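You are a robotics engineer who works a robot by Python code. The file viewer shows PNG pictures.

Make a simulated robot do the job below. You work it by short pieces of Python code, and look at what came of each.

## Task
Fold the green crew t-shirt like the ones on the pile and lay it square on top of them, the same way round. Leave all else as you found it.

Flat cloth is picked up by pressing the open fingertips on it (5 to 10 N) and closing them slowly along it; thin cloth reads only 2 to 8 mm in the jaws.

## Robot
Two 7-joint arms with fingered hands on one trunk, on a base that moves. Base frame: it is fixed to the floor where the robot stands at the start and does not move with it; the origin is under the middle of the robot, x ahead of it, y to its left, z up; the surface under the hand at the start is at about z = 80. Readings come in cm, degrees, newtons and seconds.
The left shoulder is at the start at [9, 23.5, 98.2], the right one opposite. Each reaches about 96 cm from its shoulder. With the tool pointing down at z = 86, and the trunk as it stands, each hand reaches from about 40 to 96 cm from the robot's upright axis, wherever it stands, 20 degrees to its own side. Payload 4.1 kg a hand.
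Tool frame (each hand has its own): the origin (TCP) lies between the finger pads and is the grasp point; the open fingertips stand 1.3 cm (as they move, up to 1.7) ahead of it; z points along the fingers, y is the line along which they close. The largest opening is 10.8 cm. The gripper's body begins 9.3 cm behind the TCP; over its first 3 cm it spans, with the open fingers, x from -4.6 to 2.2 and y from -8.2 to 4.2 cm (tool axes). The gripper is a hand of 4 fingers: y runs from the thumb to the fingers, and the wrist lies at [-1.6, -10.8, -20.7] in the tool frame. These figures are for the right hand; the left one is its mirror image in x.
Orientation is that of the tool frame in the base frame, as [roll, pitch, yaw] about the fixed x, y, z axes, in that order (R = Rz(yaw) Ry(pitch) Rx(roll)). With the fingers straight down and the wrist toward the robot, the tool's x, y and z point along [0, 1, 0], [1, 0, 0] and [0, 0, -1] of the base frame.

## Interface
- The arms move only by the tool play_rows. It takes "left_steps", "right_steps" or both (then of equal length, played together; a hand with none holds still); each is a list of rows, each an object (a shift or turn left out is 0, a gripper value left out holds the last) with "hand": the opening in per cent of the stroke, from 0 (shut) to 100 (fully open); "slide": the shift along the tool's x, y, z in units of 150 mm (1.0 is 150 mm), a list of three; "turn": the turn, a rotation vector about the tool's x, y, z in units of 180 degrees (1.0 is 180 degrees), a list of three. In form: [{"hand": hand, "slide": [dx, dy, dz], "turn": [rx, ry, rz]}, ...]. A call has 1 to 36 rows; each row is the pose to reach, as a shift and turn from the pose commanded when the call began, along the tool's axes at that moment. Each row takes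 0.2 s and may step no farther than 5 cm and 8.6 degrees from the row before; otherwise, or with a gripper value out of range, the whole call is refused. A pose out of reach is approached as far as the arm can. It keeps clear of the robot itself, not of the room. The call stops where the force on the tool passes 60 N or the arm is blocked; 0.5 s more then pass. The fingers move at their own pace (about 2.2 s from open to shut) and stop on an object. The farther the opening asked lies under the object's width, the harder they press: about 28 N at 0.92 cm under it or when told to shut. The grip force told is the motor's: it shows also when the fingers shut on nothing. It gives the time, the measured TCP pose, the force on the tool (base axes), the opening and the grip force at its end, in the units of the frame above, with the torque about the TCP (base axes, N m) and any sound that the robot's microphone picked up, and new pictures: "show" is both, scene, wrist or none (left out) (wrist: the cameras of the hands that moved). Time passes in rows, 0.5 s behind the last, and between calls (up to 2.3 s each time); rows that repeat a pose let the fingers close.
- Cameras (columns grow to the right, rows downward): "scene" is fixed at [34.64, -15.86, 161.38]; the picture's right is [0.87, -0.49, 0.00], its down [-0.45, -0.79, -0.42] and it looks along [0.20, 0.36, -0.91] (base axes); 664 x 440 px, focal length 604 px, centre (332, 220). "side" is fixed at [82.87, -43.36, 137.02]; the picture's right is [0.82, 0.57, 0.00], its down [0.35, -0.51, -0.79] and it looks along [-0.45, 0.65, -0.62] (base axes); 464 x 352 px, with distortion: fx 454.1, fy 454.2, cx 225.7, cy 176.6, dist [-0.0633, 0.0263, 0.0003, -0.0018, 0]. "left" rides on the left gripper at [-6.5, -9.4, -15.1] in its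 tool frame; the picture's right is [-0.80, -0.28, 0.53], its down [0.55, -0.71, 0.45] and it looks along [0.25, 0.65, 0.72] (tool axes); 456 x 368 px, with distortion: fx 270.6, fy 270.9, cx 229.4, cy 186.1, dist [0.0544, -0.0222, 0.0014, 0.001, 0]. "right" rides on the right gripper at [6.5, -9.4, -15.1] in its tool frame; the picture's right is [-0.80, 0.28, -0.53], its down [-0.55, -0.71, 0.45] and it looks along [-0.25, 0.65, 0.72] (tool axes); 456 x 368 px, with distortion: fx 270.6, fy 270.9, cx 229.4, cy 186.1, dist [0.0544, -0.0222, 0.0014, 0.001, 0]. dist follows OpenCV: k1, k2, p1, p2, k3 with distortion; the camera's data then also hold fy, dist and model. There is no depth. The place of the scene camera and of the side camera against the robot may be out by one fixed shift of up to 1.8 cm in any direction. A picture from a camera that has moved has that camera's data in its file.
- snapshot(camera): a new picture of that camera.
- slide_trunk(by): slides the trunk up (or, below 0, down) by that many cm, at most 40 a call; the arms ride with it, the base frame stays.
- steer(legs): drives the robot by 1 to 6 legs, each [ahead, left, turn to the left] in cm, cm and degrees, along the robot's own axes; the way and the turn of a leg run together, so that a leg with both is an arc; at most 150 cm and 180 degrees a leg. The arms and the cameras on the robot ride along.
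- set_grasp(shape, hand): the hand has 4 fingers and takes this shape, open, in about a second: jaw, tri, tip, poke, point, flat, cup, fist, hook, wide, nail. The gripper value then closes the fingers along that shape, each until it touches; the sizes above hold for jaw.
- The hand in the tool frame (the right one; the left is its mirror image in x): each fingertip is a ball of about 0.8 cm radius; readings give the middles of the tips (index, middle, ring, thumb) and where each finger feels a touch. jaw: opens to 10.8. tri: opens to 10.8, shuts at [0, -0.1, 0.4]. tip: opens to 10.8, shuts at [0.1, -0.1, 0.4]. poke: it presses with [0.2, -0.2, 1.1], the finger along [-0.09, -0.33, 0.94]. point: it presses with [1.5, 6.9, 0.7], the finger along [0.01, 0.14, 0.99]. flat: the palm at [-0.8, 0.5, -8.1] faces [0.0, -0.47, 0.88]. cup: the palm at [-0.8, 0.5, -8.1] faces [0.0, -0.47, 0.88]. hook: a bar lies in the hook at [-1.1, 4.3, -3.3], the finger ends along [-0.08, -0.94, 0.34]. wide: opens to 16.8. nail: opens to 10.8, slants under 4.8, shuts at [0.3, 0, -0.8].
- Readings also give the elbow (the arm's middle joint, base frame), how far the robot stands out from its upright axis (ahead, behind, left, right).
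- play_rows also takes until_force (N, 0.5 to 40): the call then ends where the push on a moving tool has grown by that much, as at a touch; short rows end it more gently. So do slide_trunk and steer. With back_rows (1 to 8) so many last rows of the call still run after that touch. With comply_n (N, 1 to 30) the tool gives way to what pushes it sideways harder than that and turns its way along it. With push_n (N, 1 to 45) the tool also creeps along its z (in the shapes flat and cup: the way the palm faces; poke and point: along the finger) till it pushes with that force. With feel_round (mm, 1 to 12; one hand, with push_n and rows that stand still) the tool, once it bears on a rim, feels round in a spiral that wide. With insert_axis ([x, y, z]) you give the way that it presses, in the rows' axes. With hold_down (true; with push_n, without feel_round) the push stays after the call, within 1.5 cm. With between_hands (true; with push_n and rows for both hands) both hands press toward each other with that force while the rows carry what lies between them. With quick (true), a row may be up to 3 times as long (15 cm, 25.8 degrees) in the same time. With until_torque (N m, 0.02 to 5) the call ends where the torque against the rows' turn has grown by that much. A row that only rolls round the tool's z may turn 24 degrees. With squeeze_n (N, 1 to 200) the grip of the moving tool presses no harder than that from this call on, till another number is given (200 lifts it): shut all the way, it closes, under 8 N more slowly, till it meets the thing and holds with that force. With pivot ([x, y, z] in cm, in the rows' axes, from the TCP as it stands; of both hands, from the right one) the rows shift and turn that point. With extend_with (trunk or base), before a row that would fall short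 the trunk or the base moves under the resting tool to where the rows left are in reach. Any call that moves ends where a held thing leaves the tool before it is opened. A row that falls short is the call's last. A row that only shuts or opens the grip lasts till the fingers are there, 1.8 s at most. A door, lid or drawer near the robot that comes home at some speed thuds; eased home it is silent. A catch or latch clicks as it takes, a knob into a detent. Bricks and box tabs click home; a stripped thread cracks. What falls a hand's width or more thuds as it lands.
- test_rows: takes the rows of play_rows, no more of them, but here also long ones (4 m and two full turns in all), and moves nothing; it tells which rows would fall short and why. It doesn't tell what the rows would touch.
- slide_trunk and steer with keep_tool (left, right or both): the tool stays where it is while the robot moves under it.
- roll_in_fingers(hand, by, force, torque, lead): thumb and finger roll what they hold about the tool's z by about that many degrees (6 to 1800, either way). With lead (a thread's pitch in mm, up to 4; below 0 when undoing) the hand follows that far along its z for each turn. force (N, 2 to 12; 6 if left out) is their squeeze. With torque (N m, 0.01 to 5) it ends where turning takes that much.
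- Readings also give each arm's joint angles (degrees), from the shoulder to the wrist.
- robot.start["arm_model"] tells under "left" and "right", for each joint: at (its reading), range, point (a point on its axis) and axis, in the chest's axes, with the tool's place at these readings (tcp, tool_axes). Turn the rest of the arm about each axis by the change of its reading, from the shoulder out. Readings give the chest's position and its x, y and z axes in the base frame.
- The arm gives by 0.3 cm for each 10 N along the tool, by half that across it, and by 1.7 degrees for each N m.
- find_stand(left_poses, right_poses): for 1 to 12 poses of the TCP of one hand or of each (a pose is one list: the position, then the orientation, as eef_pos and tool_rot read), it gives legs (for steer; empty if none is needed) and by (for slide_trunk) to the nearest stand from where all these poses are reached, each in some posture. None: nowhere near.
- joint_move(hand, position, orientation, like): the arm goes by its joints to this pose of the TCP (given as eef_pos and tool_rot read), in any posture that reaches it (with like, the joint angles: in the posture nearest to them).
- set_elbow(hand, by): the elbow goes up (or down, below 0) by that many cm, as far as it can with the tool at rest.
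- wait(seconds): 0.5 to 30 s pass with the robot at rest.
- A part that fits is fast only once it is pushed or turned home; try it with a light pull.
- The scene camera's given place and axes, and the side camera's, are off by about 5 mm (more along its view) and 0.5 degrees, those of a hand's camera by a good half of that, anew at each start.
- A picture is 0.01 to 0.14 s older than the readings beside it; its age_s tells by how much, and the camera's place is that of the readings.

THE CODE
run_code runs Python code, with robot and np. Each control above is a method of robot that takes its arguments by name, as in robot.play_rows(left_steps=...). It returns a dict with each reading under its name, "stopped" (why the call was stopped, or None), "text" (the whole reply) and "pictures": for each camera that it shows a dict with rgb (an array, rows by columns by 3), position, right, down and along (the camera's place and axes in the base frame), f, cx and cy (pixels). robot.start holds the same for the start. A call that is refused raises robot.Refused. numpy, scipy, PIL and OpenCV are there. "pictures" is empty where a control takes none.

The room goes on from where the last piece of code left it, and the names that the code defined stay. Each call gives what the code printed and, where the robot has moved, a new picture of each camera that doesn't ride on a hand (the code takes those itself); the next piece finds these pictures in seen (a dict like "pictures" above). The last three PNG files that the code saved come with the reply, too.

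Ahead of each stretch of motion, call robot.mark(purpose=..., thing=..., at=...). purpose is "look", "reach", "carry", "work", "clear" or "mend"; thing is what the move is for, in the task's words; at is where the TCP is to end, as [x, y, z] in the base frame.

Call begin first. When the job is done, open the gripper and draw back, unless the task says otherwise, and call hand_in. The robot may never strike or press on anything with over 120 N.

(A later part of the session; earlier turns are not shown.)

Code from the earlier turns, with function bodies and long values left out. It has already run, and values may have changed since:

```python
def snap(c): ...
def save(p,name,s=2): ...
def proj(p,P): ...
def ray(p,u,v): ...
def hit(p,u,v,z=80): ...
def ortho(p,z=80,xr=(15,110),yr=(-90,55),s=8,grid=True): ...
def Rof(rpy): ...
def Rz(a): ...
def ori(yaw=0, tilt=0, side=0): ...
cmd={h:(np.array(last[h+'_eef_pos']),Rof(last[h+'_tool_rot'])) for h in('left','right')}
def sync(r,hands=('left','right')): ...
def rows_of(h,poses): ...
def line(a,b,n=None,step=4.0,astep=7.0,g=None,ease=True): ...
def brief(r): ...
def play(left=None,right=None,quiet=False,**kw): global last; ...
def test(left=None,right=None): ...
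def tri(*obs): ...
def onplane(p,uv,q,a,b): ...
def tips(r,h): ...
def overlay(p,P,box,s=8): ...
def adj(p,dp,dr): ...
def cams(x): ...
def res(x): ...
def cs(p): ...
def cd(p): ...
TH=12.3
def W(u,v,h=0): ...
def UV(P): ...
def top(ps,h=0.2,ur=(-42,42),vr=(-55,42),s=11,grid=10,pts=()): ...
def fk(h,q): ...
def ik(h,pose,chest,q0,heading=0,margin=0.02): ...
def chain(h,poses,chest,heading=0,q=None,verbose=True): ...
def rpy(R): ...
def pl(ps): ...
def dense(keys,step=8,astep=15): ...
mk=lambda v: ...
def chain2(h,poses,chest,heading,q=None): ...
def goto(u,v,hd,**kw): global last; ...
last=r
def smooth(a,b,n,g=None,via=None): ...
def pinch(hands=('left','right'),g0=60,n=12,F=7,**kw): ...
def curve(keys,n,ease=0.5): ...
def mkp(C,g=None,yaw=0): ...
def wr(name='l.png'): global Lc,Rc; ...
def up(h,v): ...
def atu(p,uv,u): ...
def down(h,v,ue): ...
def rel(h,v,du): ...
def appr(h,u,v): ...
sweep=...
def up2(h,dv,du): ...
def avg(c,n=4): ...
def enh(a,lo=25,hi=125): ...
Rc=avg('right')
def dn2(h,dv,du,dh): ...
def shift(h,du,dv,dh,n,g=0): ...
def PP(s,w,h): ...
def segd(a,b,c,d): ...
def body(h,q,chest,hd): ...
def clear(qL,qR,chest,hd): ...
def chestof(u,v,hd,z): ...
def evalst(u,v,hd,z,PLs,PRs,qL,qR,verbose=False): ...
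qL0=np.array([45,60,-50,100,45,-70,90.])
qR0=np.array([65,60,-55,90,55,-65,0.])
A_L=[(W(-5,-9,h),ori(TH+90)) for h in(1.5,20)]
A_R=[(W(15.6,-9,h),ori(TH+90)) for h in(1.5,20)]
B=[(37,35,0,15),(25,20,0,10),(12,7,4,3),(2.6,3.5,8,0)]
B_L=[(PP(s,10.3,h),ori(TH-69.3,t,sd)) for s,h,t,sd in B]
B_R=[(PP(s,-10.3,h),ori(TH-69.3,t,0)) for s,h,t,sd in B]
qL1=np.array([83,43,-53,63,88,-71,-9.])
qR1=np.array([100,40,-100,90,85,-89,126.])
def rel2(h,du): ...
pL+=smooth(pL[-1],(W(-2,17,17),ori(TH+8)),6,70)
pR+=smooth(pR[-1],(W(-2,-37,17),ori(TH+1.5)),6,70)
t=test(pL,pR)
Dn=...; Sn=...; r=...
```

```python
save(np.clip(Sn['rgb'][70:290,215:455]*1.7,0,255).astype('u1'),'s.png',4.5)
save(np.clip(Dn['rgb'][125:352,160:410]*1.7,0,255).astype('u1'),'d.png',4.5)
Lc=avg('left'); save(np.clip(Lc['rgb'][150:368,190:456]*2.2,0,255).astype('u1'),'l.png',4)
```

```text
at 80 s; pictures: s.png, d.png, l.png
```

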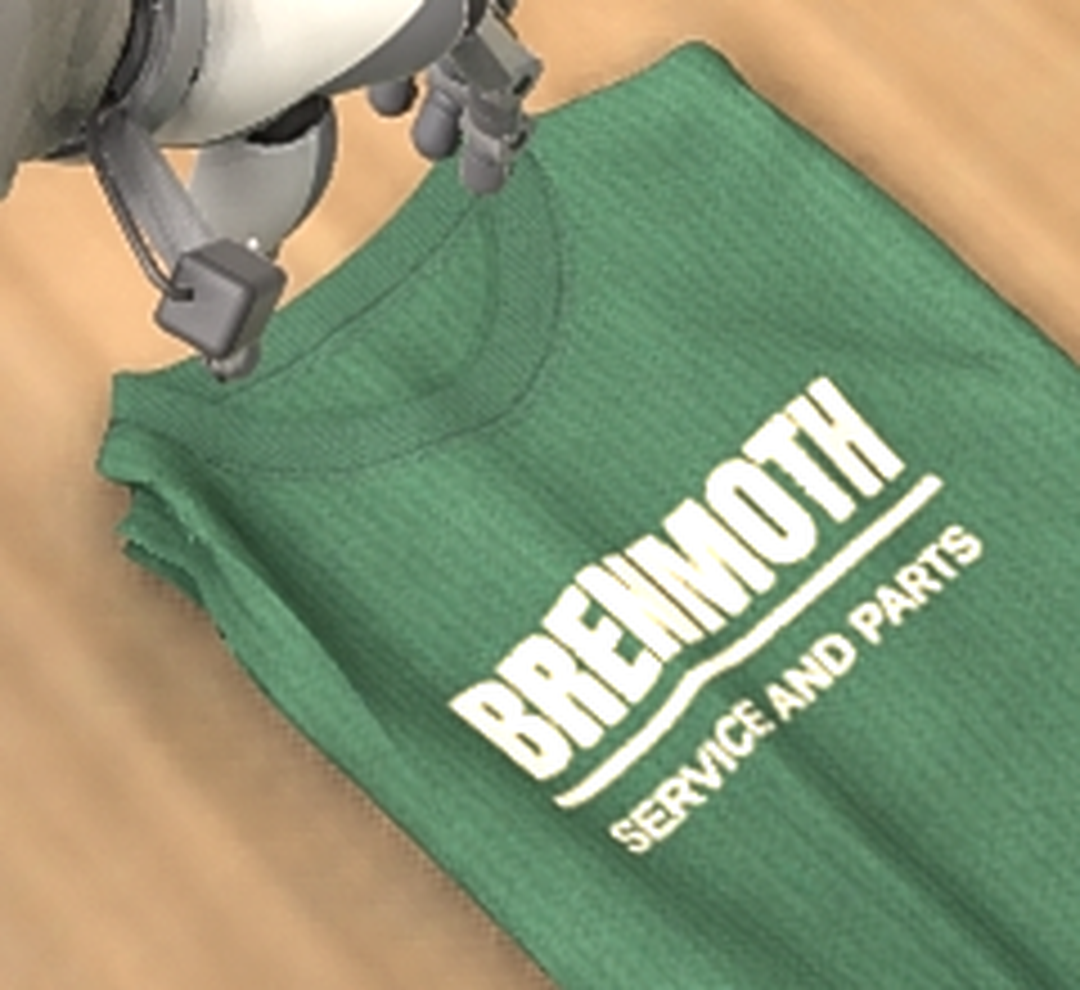

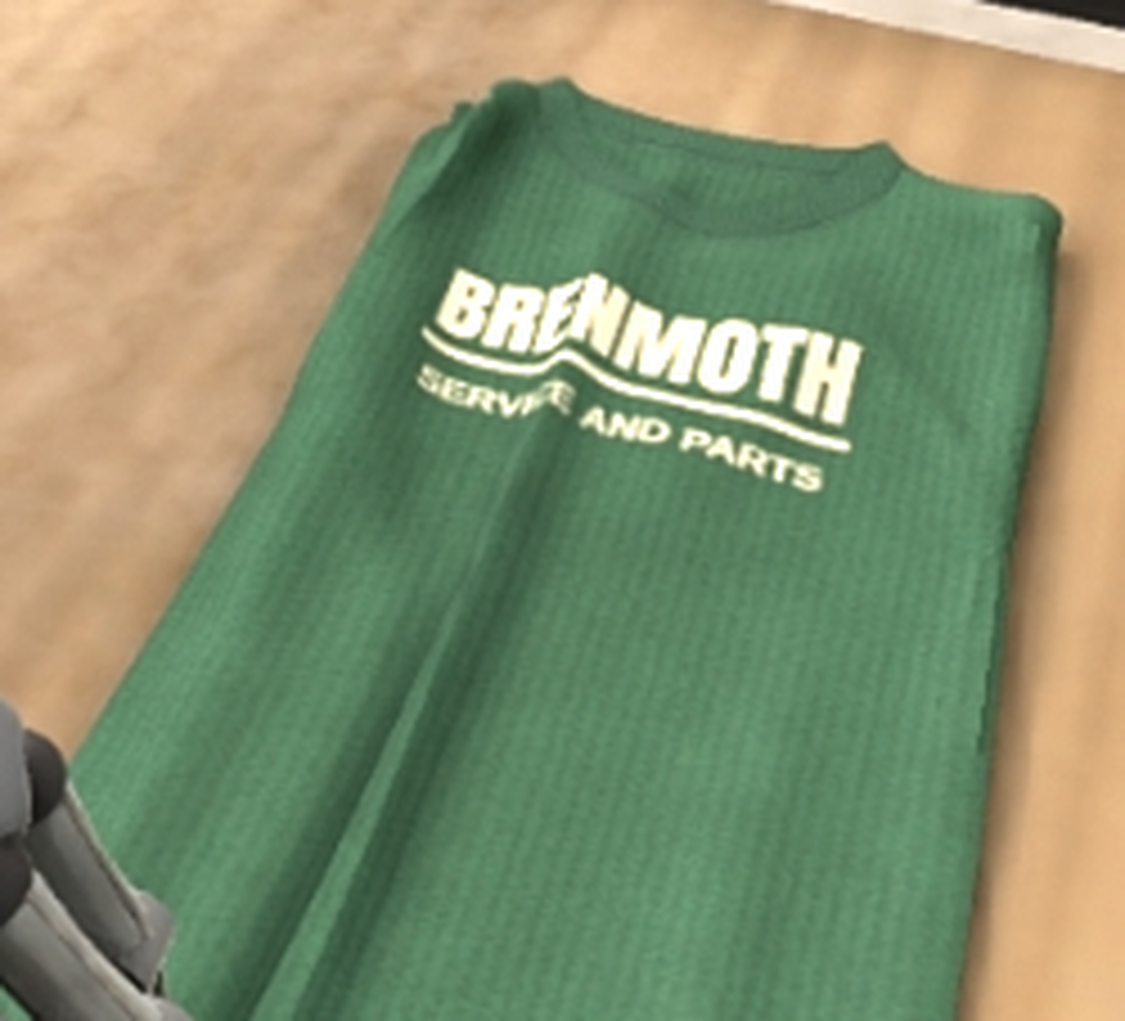

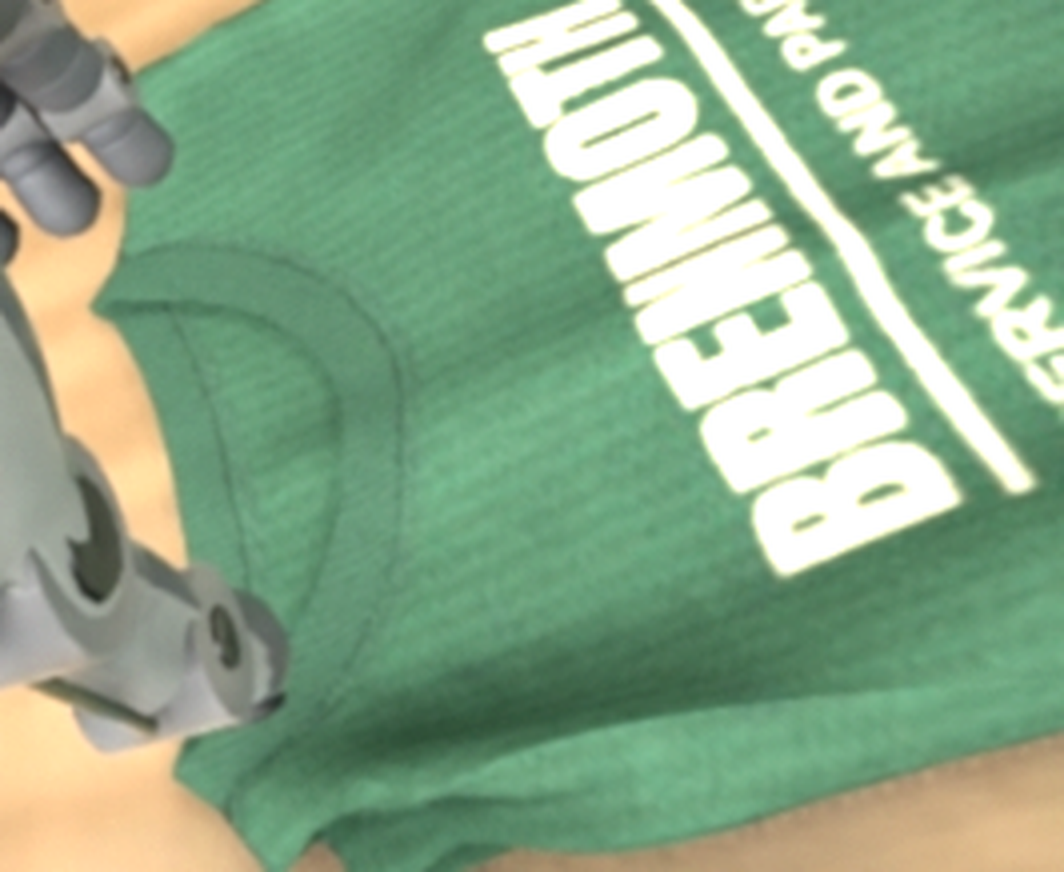

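```python
uL,uR,vL,vR=-4.8,15.9,-8.9,-8.2; YW=TH+92
robot.mark(purpose='reach',thing='green t-shirt, middle line',at=[float(a) for a in W(uR,vR,1.5)])
r=goto(-58,-41,38)
print(UV(cmd['left'][0]),UV(cmd['right'][0]))
pL=smooth(cmd['left'],(W(uL,vL,8),ori(YW)),14,70,via=W(-12,-2,18))
pR=smooth(cmd['right'],(W(uR,vR,8),ori(YW)),14,70)
print(test(pL,None)); print(test(None,pR))
```

```text
t 82.4 stopped: None
left [22.25, 19.71, 96.91] [-179.8, 0.1, 148.8] F [0.6, 0.9, -0.8] w 7.73 g 0.0 J [52.1, 72.6, -41.2, 133.0, 55.5, -90.2, 75.0] elb [-17.77, 13.71, 108.28]
right [63.81, -14.8, 96.92] [179.9, 0.2, 141.9] F [0.6, 0.1, 0.1] w 7.73 g 0.0 J [68.6, 74.7, -51.0, 113.3, -111.7, 76.8, -126.3] elb [68.91, -56.12, 115.0]
stand [-58.2  -40.12   0.  ] 38.099999999999994
[-29.45  19.12  16.71] [  3.8  -23.45  16.72]
every row is in reach
left fingertips at the last pose, as now bent (base frame): [[52.0, 2.1, 87.7], [50.1, 1.6, 87.7], [48.5, 1.3, 88.1], [52.9, -7.1, 87.8]]
right hand would fall short: row 8, 9, 10, 11, 12, 13, 14 (row 8: joint 7 at its end (1 is at the shoulder); short by 1.2 cm and 3.0 degrees; another posture of the arm reaches the last pose; with extend_with the robot looks for a place from which the rows are in reach)
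right fingertips at the last pose, as now bent (base frame): [[70.4, 6.8, 87.7], [72.2, 7.3, 87.8], [73.9, 7.8, 88.2], [74.0, -1.6, 87.9]]
at 82 s; pictures: scene, side
```

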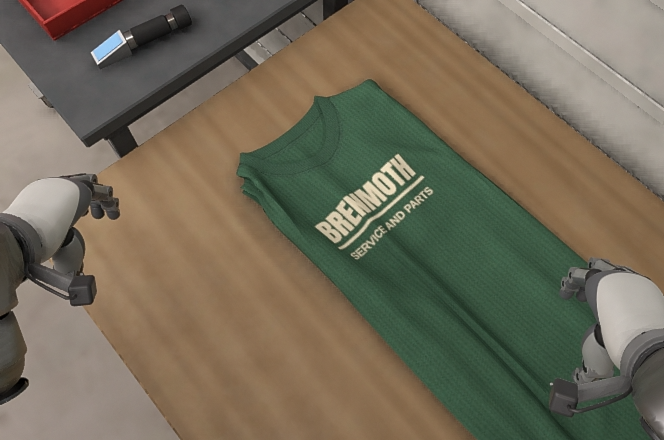

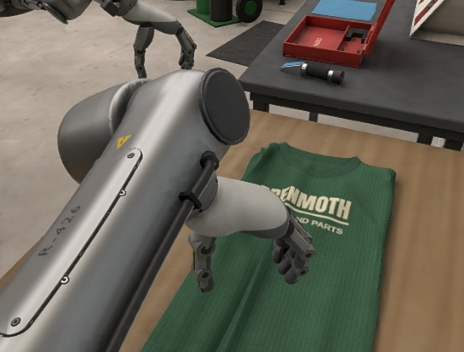

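```python
tg=(W(uR,vR,15),ori(YW))
q,e,m,el=ik('right',tg,np.array(last['chest position']),np.array([60,48,-50,75,85,-60,-20.]),last['robot x, y, heading'][2],0.05); print(q,e,m)
try:
    r=robot.joint_move(hand='right',position=[float(a) for a in tg[0]],orientation=rpy(tg[1]),like=[float(a) for a in q]); last=r; sync(r,('right',)); brief(r)
except robot.Refused as ex: print('refused',ex)
```

```text
[ 73.36  49.78 -53.26  76.73  92.33 -66.33 -15.33] 0.0015185749336772217 48.672469406341634
t 86.8 stopped: None
left [22.3, 19.79, 96.9] [-179.8, 0.1, 148.8] F [0.9, -0.1, 0.0] w 7.73 g 0.1 J [52.1, 72.6, -41.2, 133.1, 55.5, -90.2, 75.0] elb [-18.25, 13.4, 108.74]
right [72.22, 2.71, 95.17] [-179.9, 0.1, -165.8] F [1.2, 0.2, 0.9] w 7.74 g 0.2 J [72.3, 49.6, -50.6, 78.3, 90.4, -67.7, -14.2] elb [66.76, -40.39, 109.93]
at 87 s; pictures: scene, side
```

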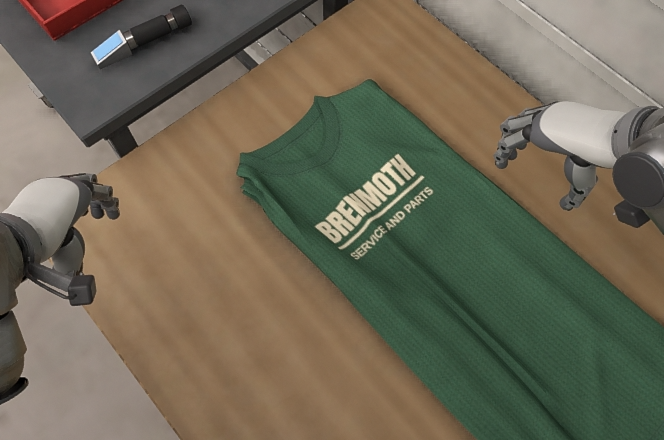

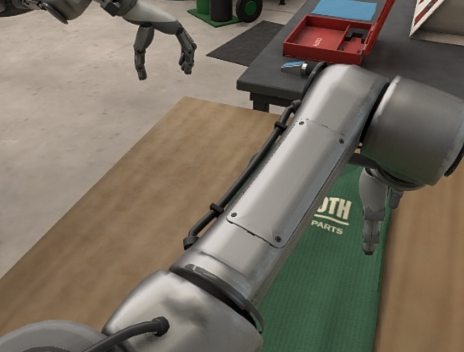

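```python
def standnow():
    x,y,h=last['robot x, y, heading']; return np.array([x,y,0.]),h
def as_now(pose,stand,dz):
    # pose wanted at another stand (u,v,hd) and trunk offset dz -> same arm pose at the present stand
    c,h=standnow(); cb=W(stand[0],stand[1]); cb[2]=0; R=Rz(h-(TH+stand[2]))
    return (c+R.apply(np.asarray(pose[0])-cb)-[0,0,dz],R*pose[1])+tuple(pose[2:])
HW=10.5
def pair(c,yaw,tilt=0,hw=None,g=0):
    hw=HW if hw is None else hw
    l=Rz(yaw).apply([0,1,0]); return (c+l*hw,ori(yaw,tilt),g),(c-l*hw,ori(yaw,tilt),g)
SB=(-55,-48,-38); DZ=19
def chainposes(SB,DZ,rad=66):
    L=[(W(uL,vL,8),ori(YW)),(W(uL,vL,1.5),ori(YW)),(W(uL,vL,42-DZ),ori(YW))]; R_=[(W(uR,vR,8),ori(YW)),(W(uR,vR,1.5),ori(YW)),(W(uR,vR,42-DZ),ori(YW))]
    c0=(L[-1][0]+R_[-1][0])/2
    cB=W(SB[0]+rad*np.cos(np.radians(-29)),SB[1]+rad*np.sin(np.radians(-29)),42)
    c1,R1_=as_now((cB,ori(TH-69.3)),SB,DZ); y1=standnow()[1]+(-69.3-SB[2])
    for s in np.linspace(0,1,9)[1:]:
        a,b=pair(c0+(c1-c0)*s,YW+(y1-YW)*s); L.append(a[:2]);R_.append(b[:2])
    for s,h,t in((37,35,0),(31,27,0),(25,20,0),(18,13,2),(12,7,4),(2.6,3.5,8),(-1,5,0),(-1,15,0)):
        a,b=pair(PP(s,0,h),TH-69.3,t); L.append(as_now(a[:2],SB,DZ)); R_.append(as_now(b[:2],SB,DZ))
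    return L,R_
L_,R_=chainposes(SB,DZ); print(test(L_,R_))
c=np.array(last['chest position']); hd=last['robot x, y, heading'][2]; qL=np.array([88,3,-100,78,68,-94,147.]); qR=np.array(last['right_joint angles'])
for a,b in zip(L_,R_):
    qL,e1,m1,el=ik('left',a,c,qL,hd,0.05); qR,e2,m2,er=ik('right',b,c,qR,hd,0.05); print(np.round(qL),np.round(qR),round(e1,1),round(e2,1),round(clear(qL,qR,c,hd)))
```

```text
every row is in reach
left fingertips at the last pose, as now bent (base frame): [[17.3, 24.5, 80.4], [16.7, 26.3, 80.4], [16.3, 28.0, 80.8], [8.3, 22.9, 80.5]]
right fingertips at the last pose, as now bent (base frame): [[23.7, 6.3, 80.5], [24.4, 4.5, 80.6], [25.0, 2.9, 81.0], [15.7, 2.0, 80.7]]
[ 112.   12. -106.   91.   92.  -87.  151.] [ 67.  48. -53.  77.  89. -62. -17.] 0.0 0.0 16
[ 105.    9. -108.   89.   86.  -86.  153.] [ 62.  45. -53.  74.  85. -58. -20.] 0.0 0.0 16
[ 128.   17. -105.   89.  106.  -89.  139.] [ 81.  51. -55.  74.  98. -71. -15.] 0.0 0.0 16
[ 125.   27. -104.  101.   96.  -85.  134.] [ 82.  56. -60.  86.  91. -65.   5.] 0.0 0.0 18
[ 120.   36. -101.  109.   86.  -83.  126.] [ 85.  58. -66.  96.  83. -63.  26.] 0.0 0.0 19
[114.  45. -98. 114.  77. -81. 115.] [ 88.  59. -72. 104.  75. -64.  47.] 0.0 0.0 20
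[107.  52. -93. 116.  71. -78. 101.] [ 93.  58. -78. 110.  69. -69.  67.] 0.0 0.0 21
[100.  58. -87. 116.  68. -73.  85.] [ 99.  55. -85. 114.  68. -74.  85.] 0.0 0.0 21
[ 94.  62. -81. 114.  70. -67.  68.] [107.  50. -91. 116.  71. -79. 102.] 0.0 0.0 21
[ 89.  65. -75. 110.  75. -63.  50.] [115.  43. -97. 116.  78. -82. 117.] 0.0 0.0 21
[ 85.  65. -69. 105.  83. -60.  31.] [ 122.   35. -100.  113.   87.  -84.  130.] 0.0 0.0 19
[ 89.  33. -59.  39.  86. -65.  -8.] [108.  23. -97.  71.  79. -81. 102.] 0.0 0.0 17
[ 75.  46. -59.  69.  80. -59.   6.] [103.  22. -98.  83.  73. -82. 116.] 0.0 0.0 18
[ 64.  53. -59.  84.  74. -54.  12.] [  99.   18. -100.   89.   68.  -84.  127.] 0.0 0.0 18
[ 51.  60. -57.  95.  66. -47.  16.] [  94.   11. -102.   92.   62.  -88.  138.] 0.0 0.0 18
[ 38.  63. -54. 101.  58. -39.  17.] [  87.    3. -104.   90.   57.  -93.  145.] 0.0 0.0 18
[ 22.  71. -49. 109.  51. -27.  18.] [  85.   -9. -106.   87.   57. -100.  153.] 0.0 0.0 18
[ 23.  76. -49. 113.  58. -35.  17.] [  89.   -9. -103.   91.   64.  -95.  155.] 0.0 0.0 18
[ 26.  84. -41. 121.  69. -43.  16.] [ 110.   -4. -101.  100.   81.  -88.  158.] 0.0 0.0 18
at 87 s; pictures: scene, side
```

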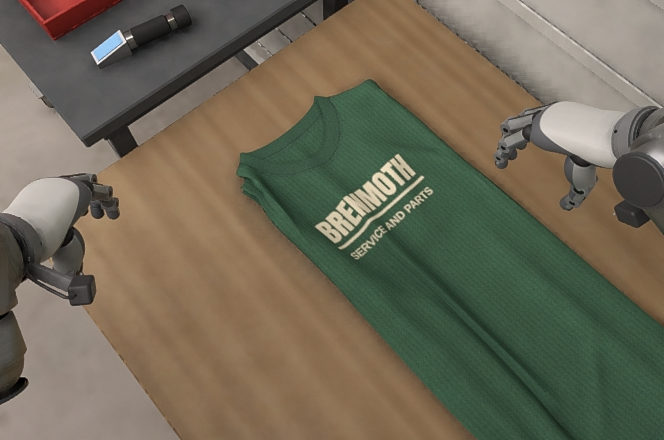

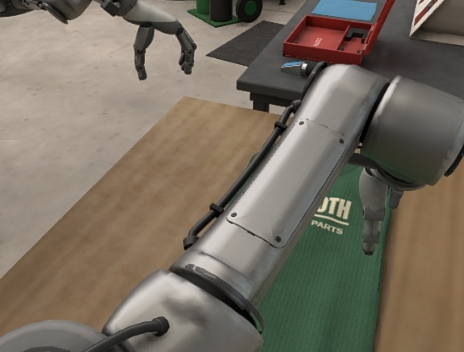

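```python
g0=70
pL=smooth(cmd['left'],(W(uL,vL,4.2),ori(YW)),16,g0,via=W(-8,-6,19))
pR=smooth(cmd['right'],(W(uR,vR,4.2),ori(YW)),16,g0)
t=test(pL,pR); print(t)
if t.startswith('every'):
    robot.mark(purpose='reach',thing='green t-shirt, middle line',at=[float(a) for a in W(uL,vL,1.5)])
    r=play(pL,pR)
    wr(); Sn=cs(avg('scene')); save(top([Sn],h=1.3,s=10,grid=5),'b.png',1)
    print(UV(r['left_eef_pos']),UV(r['right_eef_pos']))
```

```text
every row is in reach
left fingertips at the last pose, as now bent (base frame): [[52.0, 2.1, 83.9], [50.2, 1.6, 83.9], [48.5, 1.3, 84.3], [52.9, -7.1, 84.0]]
right fingertips at the last pose, as now bent (base frame): [[70.5, 6.8, 83.9], [72.4, 7.3, 84.0], [74.0, 7.8, 84.4], [74.1, -1.6, 84.1]]
t 91.1 stopped: None
left [52.25, -2.58, 84.28] [179.8, -0.1, -166.0] F [0.9, 0.8, -0.4] w 7.73 g 0.0 J [97.3, 13.4, -94.5, 92.2, 77.1, -100.4, 151.7] elb [24.32, 2.23, 115.55]
right [72.47, 2.6, 84.37] [180.0, 0.0, -165.6] F [-0.3, -0.2, 0.4] w 7.74 g 0.0 J [64.7, 46.7, -53.4, 77.1, 86.5, -59.7, -17.4] elb [66.26, -40.83, 104.35]
[-4.89 -9.05  4.08] [15.97 -8.29  4.17]
at 91 s; pictures: scene, side, l.png, b.png
```

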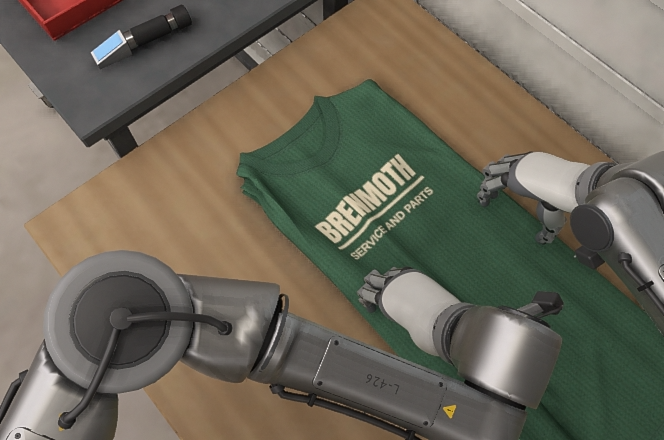

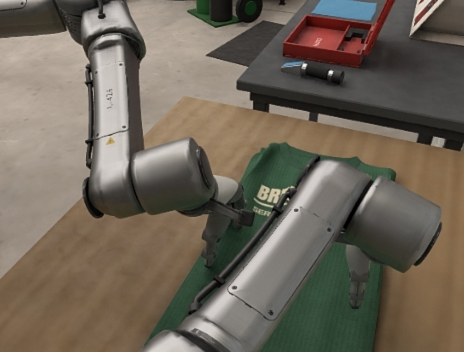

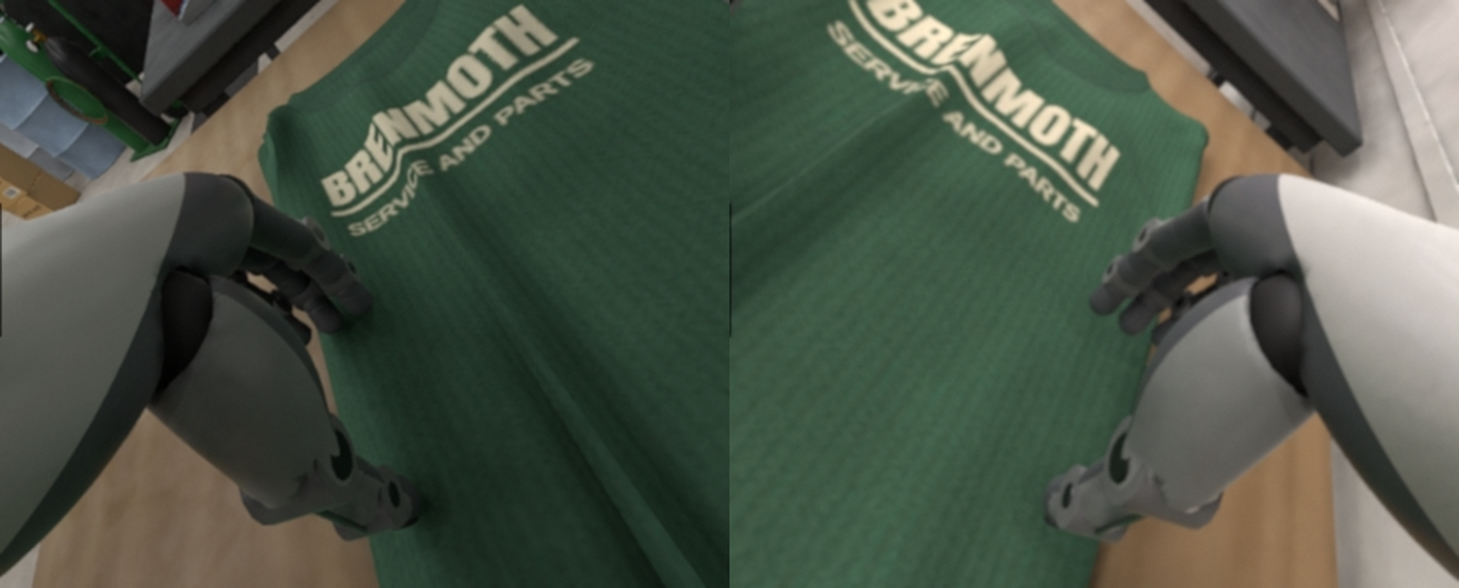

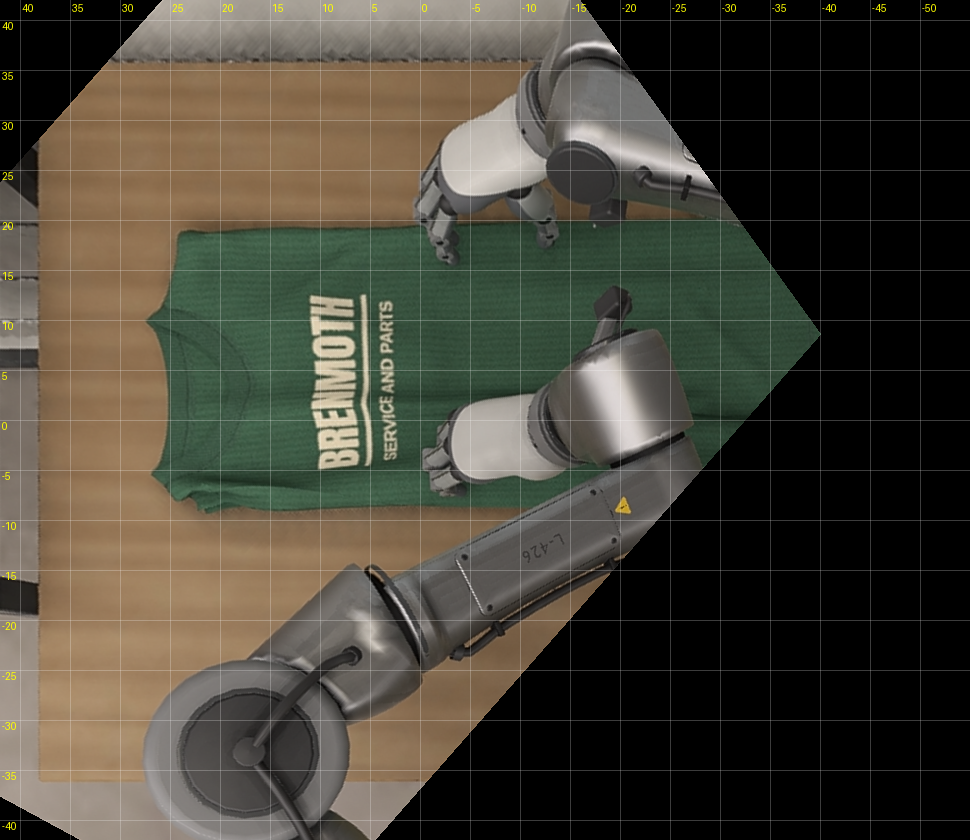

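```python
dn=lambda u,v:[(W(u,v,h),ori(YW),g0) for h in (3.6,3.0,2.5,2.0,1.6,1.3,1.0)]
r=play(dn(uL,vL),dn(uR,vR),until_force=2.5)
r=play(sweep('left',0,g0,hold=4),sweep('right',0,g0,hold=4),push_n=6.5,squeeze_n=12); print(r['left_fingertips'],r['right_fingertips'])
wr(); Sn=cs(avg('scene')); save(top([Sn],h=1.3,s=10,grid=5),'b.png',1)
```

```text
t 93.2 stopped: stopped in row 7 (left hand): the force on the tool changed by as much as was asked; the commanded pose now lies on the row's line, as far along as the tool got
left [52.26, -2.47, 81.66] [179.7, -0.1, -166.0] F [0.1, -0.6, 1.8] w 6.96 g 6.0 J [95.0, 12.3, -96.0, 91.0, 75.0, -99.2, 152.1] elb [24.5, 1.86, 113.74]
right [72.49, 2.77, 81.52] [180.0, 0.0, -165.6] F [-0.7, 0.5, 0.4] w 7.7 g 0.0 J [62.9, 45.3, -53.7, 75.6, 85.5, -57.9, -18.8] elb [66.11, -40.63, 102.86]
t 102.9 stopped: None
left [52.17, -2.31, 81.59] [179.6, 0.1, -165.9] F [-0.7, 0.3, 6.4] w 1.8 g 12.0 J [94.7, 12.2, -96.2, 90.7, 74.6, -99.2, 152.0] elb [24.24, 2.27, 113.34]
right [72.48, 2.74, 81.61] [179.7, 0.0, -165.6] F [-0.1, 0.8, 6.7] w 1.69 g 12.1 J [62.7, 45.1, -53.6, 75.4, 85.3, -57.7, -19.0] elb [65.65, -40.19, 102.68]
[[-0.8, 1.31, 0.34], [0.86, 1.75, 0.31], [2.84, 1.31, 0.12], [-0.12, -0.81, 0.07]] [[0.94, 1.26, 0.36], [-0.91, 1.52, 0.28], [-2.7, 1.19, 0.07], [0.04, -1.25, 0.2]]
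at 103 s; pictures: scene, side, l.png, b.png
```

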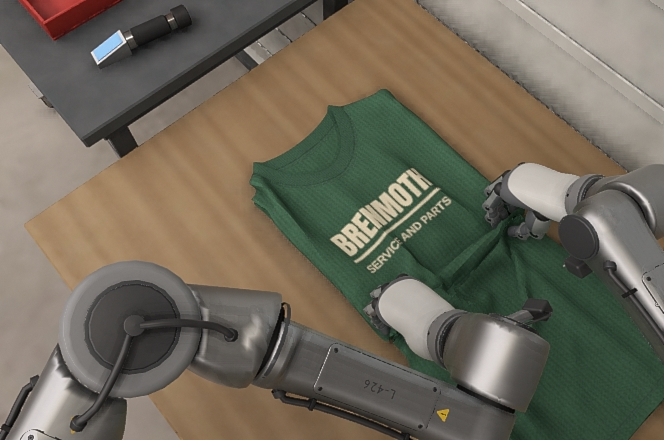

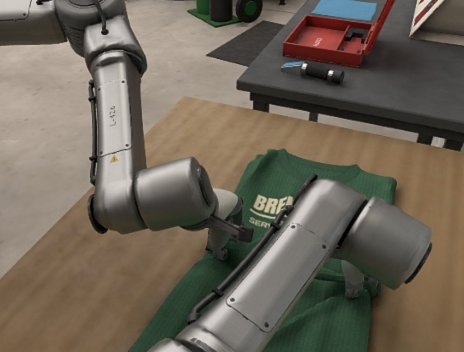

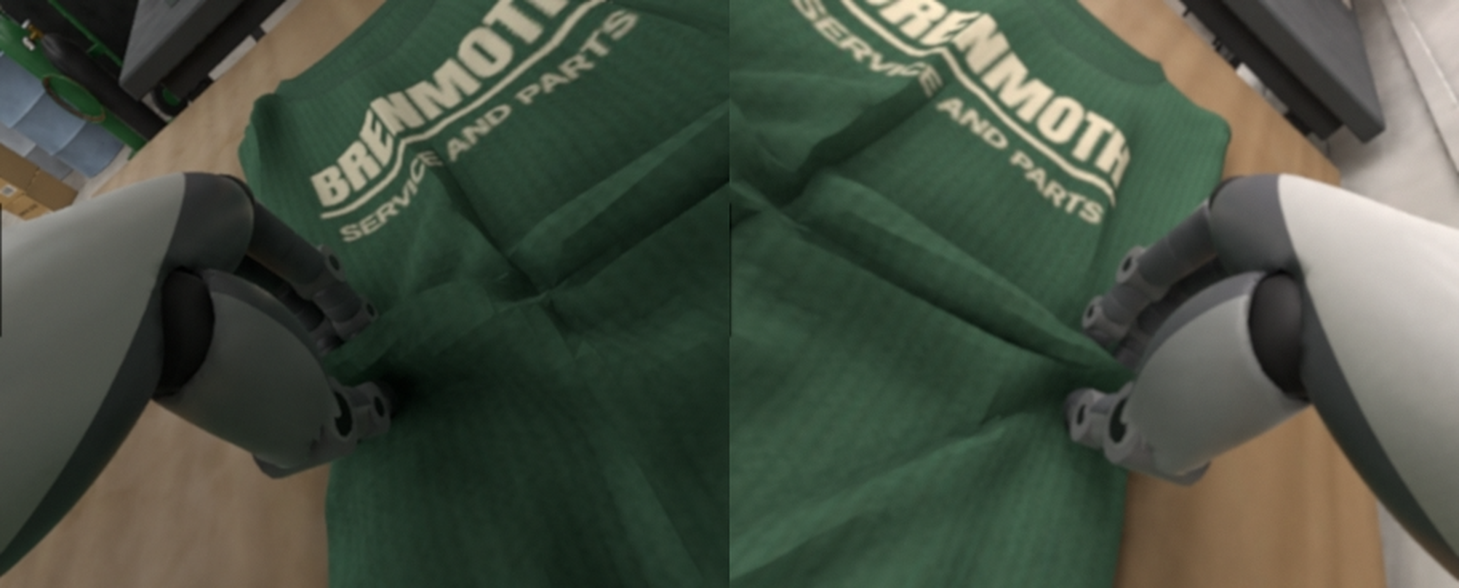

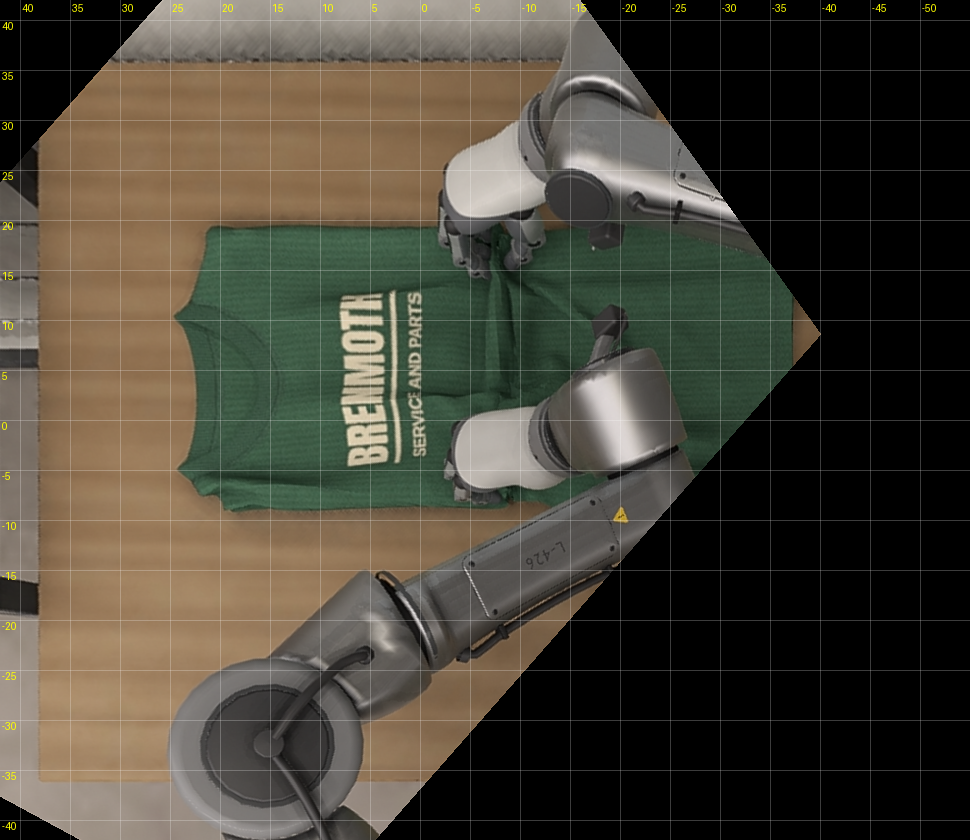

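```python
def lift3(h,du,H):
    a=UV(cmd[h][0]); R=cmd[h][1]
    pre=[(W(a[0],a[1],a[2]+z),R,0) for z in(.25,.55,1.0)]
    C=curve([[a[0],a[1],a[2]+1,0],[a[0]+du*.6,a[1],7,0],[a[0]+du,a[1],14,0],[a[0]+du,a[1],H,0]],16,0.5)
    return pre+[(W(*c[:3]),ori(YW),0) for c in C]
pL,pR=lift3('left',-.6,23),lift3('right',.6,23)
t=test(pL,pR); print(t)
if t.startswith('every'):
    robot.mark(purpose='work',thing='green t-shirt: fold in half',at=[float(a) for a in pL[-1][0]])
    r=play(pL,pR); print(r['left_fingertips'],r['right_fingertips'])
    wr(); save(snap('side'),'d.png',2.5); save(snap('scene'),'s.png',2)
```

```text
every row is in reach
left fingertips at the last pose, as now bent (base frame): [[52.0, -1.0, 102.5], [50.3, -1.1, 102.5], [48.5, -1.9, 102.7], [51.9, -3.3, 102.7]]
right fingertips at the last pose, as now bent (base frame): [[71.9, 3.9, 102.5], [73.6, 4.6, 102.5], [75.4, 4.7, 102.7], [73.3, 1.7, 102.6]]
t 107.2 stopped: None
left [51.58, -2.56, 102.87] [-179.6, 0.0, -165.4] F [0.5, 0.0, -1.3] w 1.14 g 12.3 J [119.3, 21.1, -93.7, 93.2, 97.8, -99.4, 143.9] elb [20.97, -0.87, 131.33]
right [73.01, 2.88, 102.76] [179.9, 0.0, -165.8] F [-0.4, -0.4, -0.6] w 0.86 g 12.5 J [78.8, 49.1, -47.8, 73.3, 92.9, -74.9, -15.2] elb [66.6, -38.74, 113.54]
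[[-0.79, 1.19, 0.36], [0.94, 1.45, 0.43], [2.79, 0.91, -0.01], [-0.08, -0.92, 0.08]] [[0.86, 1.12, 0.39], [-0.86, 1.03, 0.38], [-2.74, 0.75, 0.08], [0.15, -1.26, 0.26]]
at 108 s; pictures: scene, side, l.png, d.png, s.png
```

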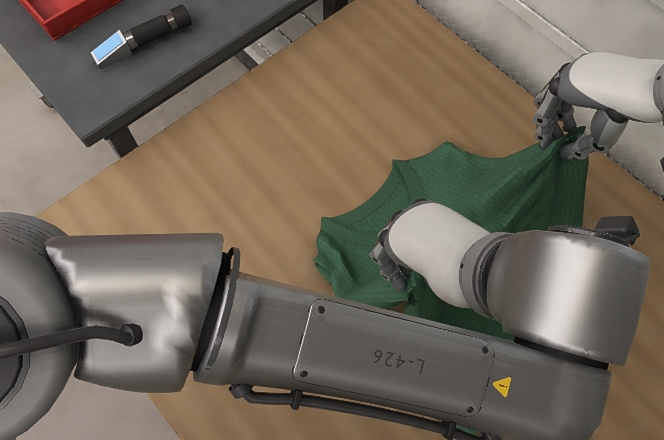

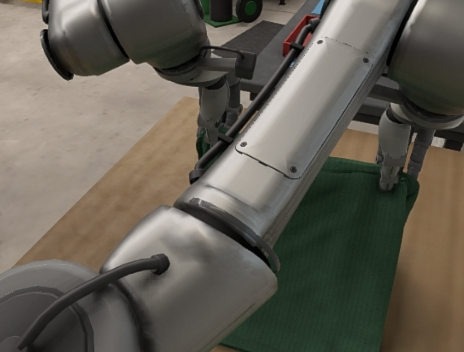

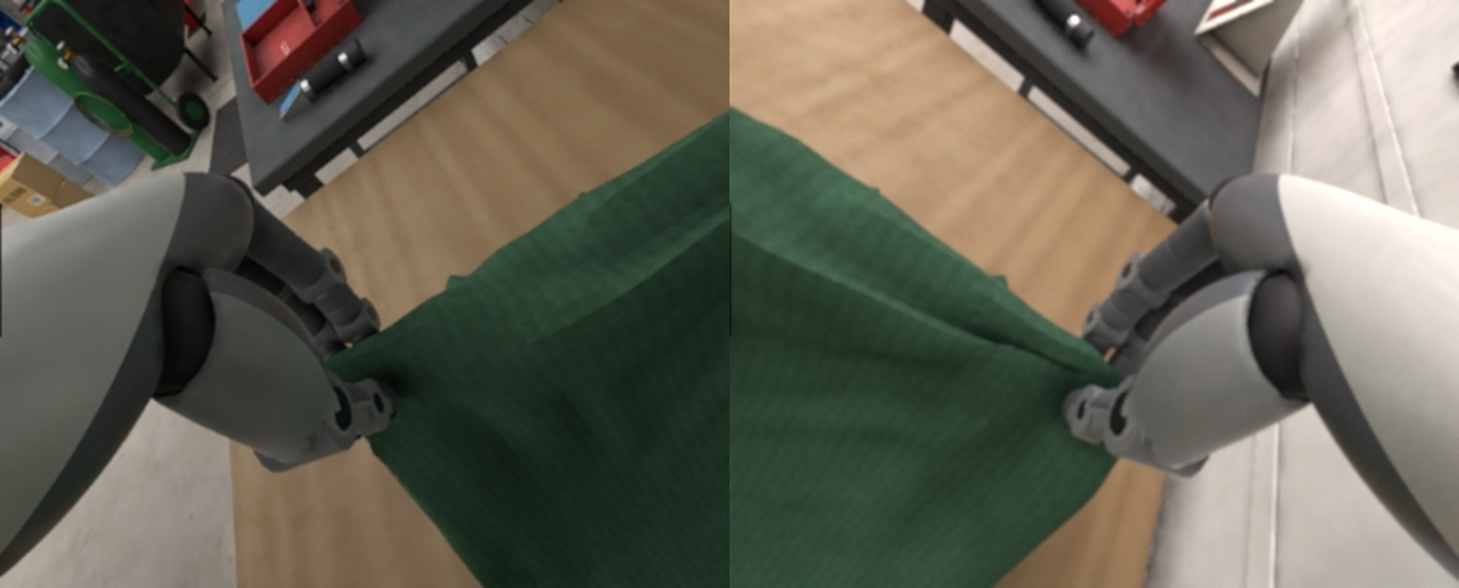

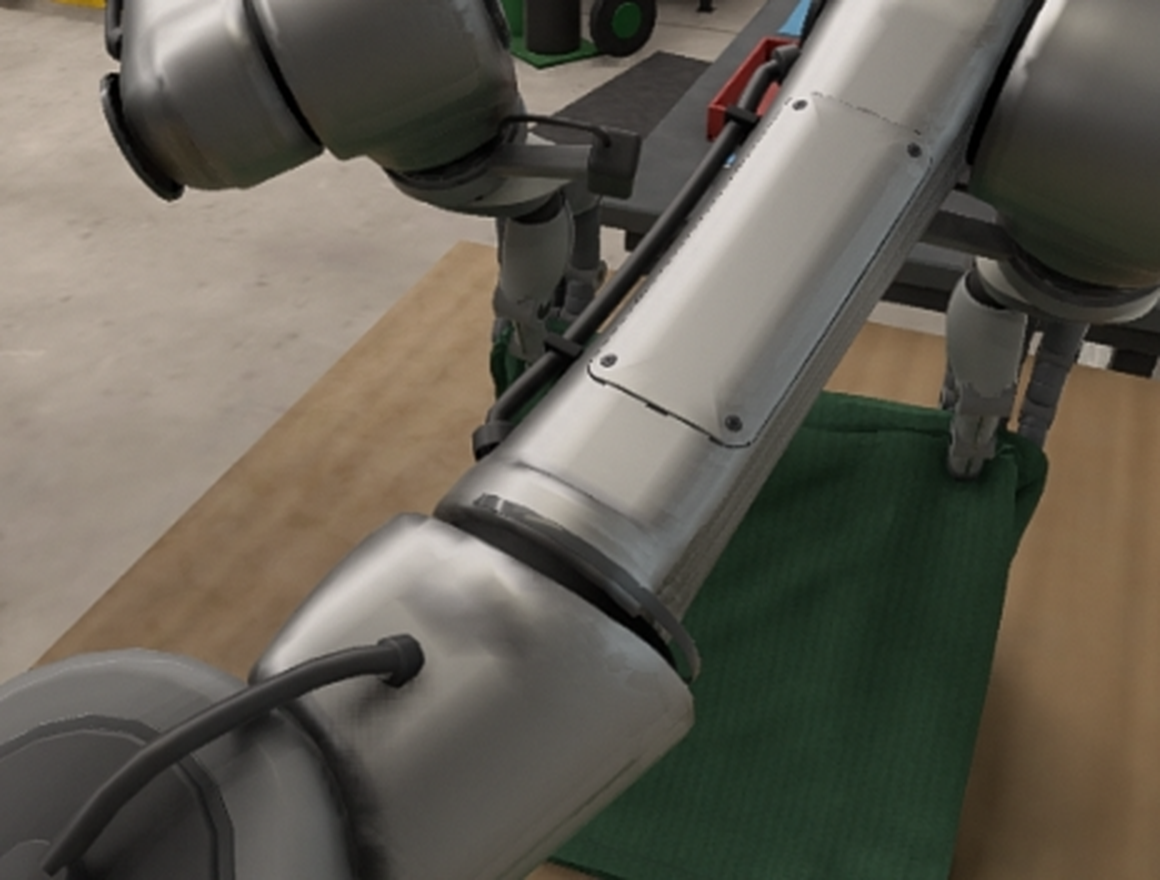

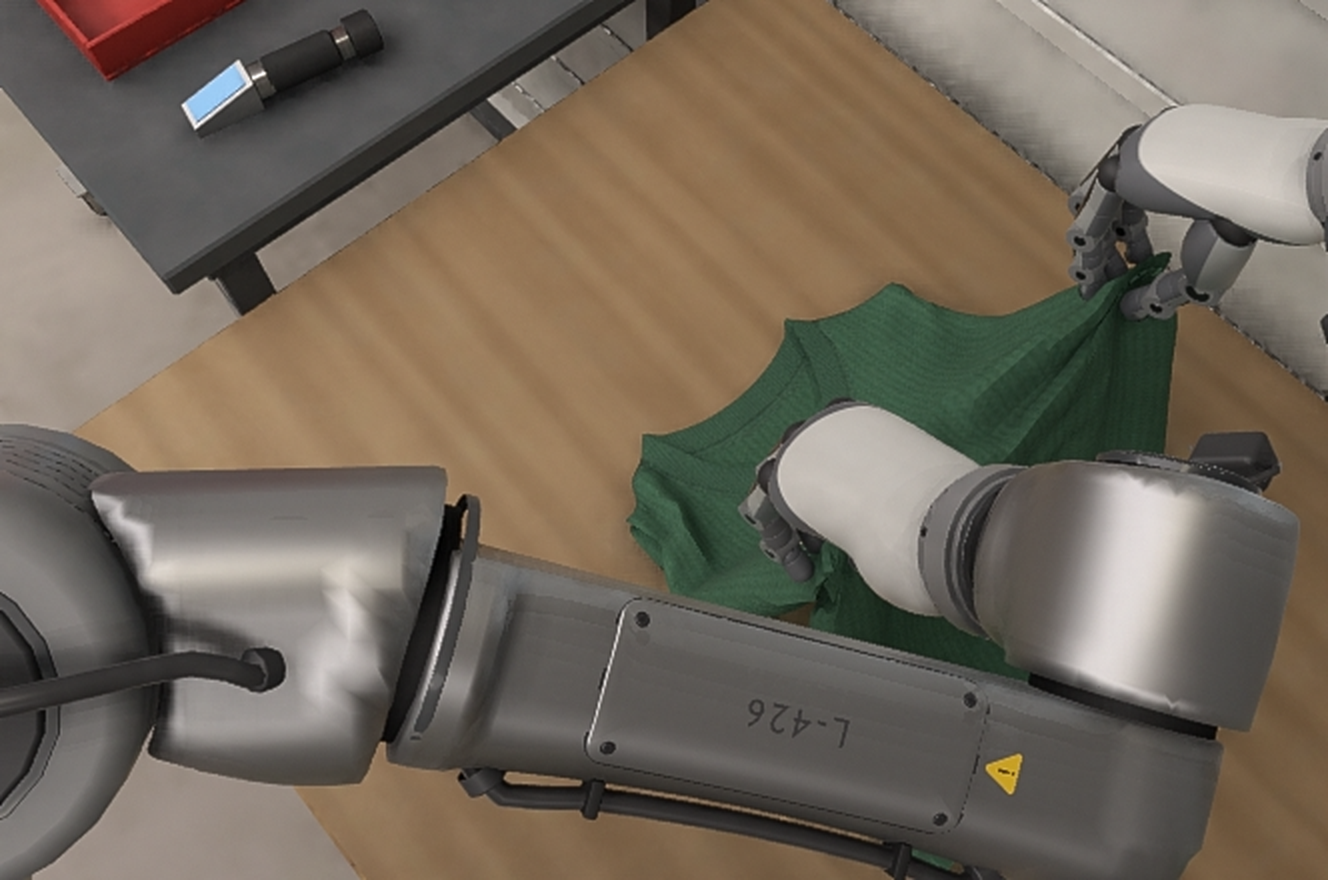

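```python
robot.mark(purpose='carry',thing='folded green t-shirt to the pile',at=[float(a) for a in PP(2.6,HW,3.5)])
r=robot.slide_trunk(by=19); last=r; sync(r); brief(r)
wr(); save(snap('side'),'d.png',2.5); save(snap('scene'),'s.png',2)
```

```text
t 110.8 stopped: None
left [51.6, -2.53, 121.7] [-179.6, -0.1, -165.4] F [0.1, -0.5, -1.8] w 1.18 g 11.7 J [119.4, 21.0, -93.7, 93.1, 97.9, -99.5, 143.9] elb [20.94, -0.81, 150.3]
right [73.35, 2.85, 121.66] [-180.0, 0.0, -165.8] F [-0.8, -0.2, -0.4] w 0.8 g 11.9 J [79.3, 49.7, -49.1, 73.7, 93.8, -74.1, -15.0] elb [66.92, -38.83, 132.58]
at 112 s; pictures: scene, side, l.png, d.png, s.png
```

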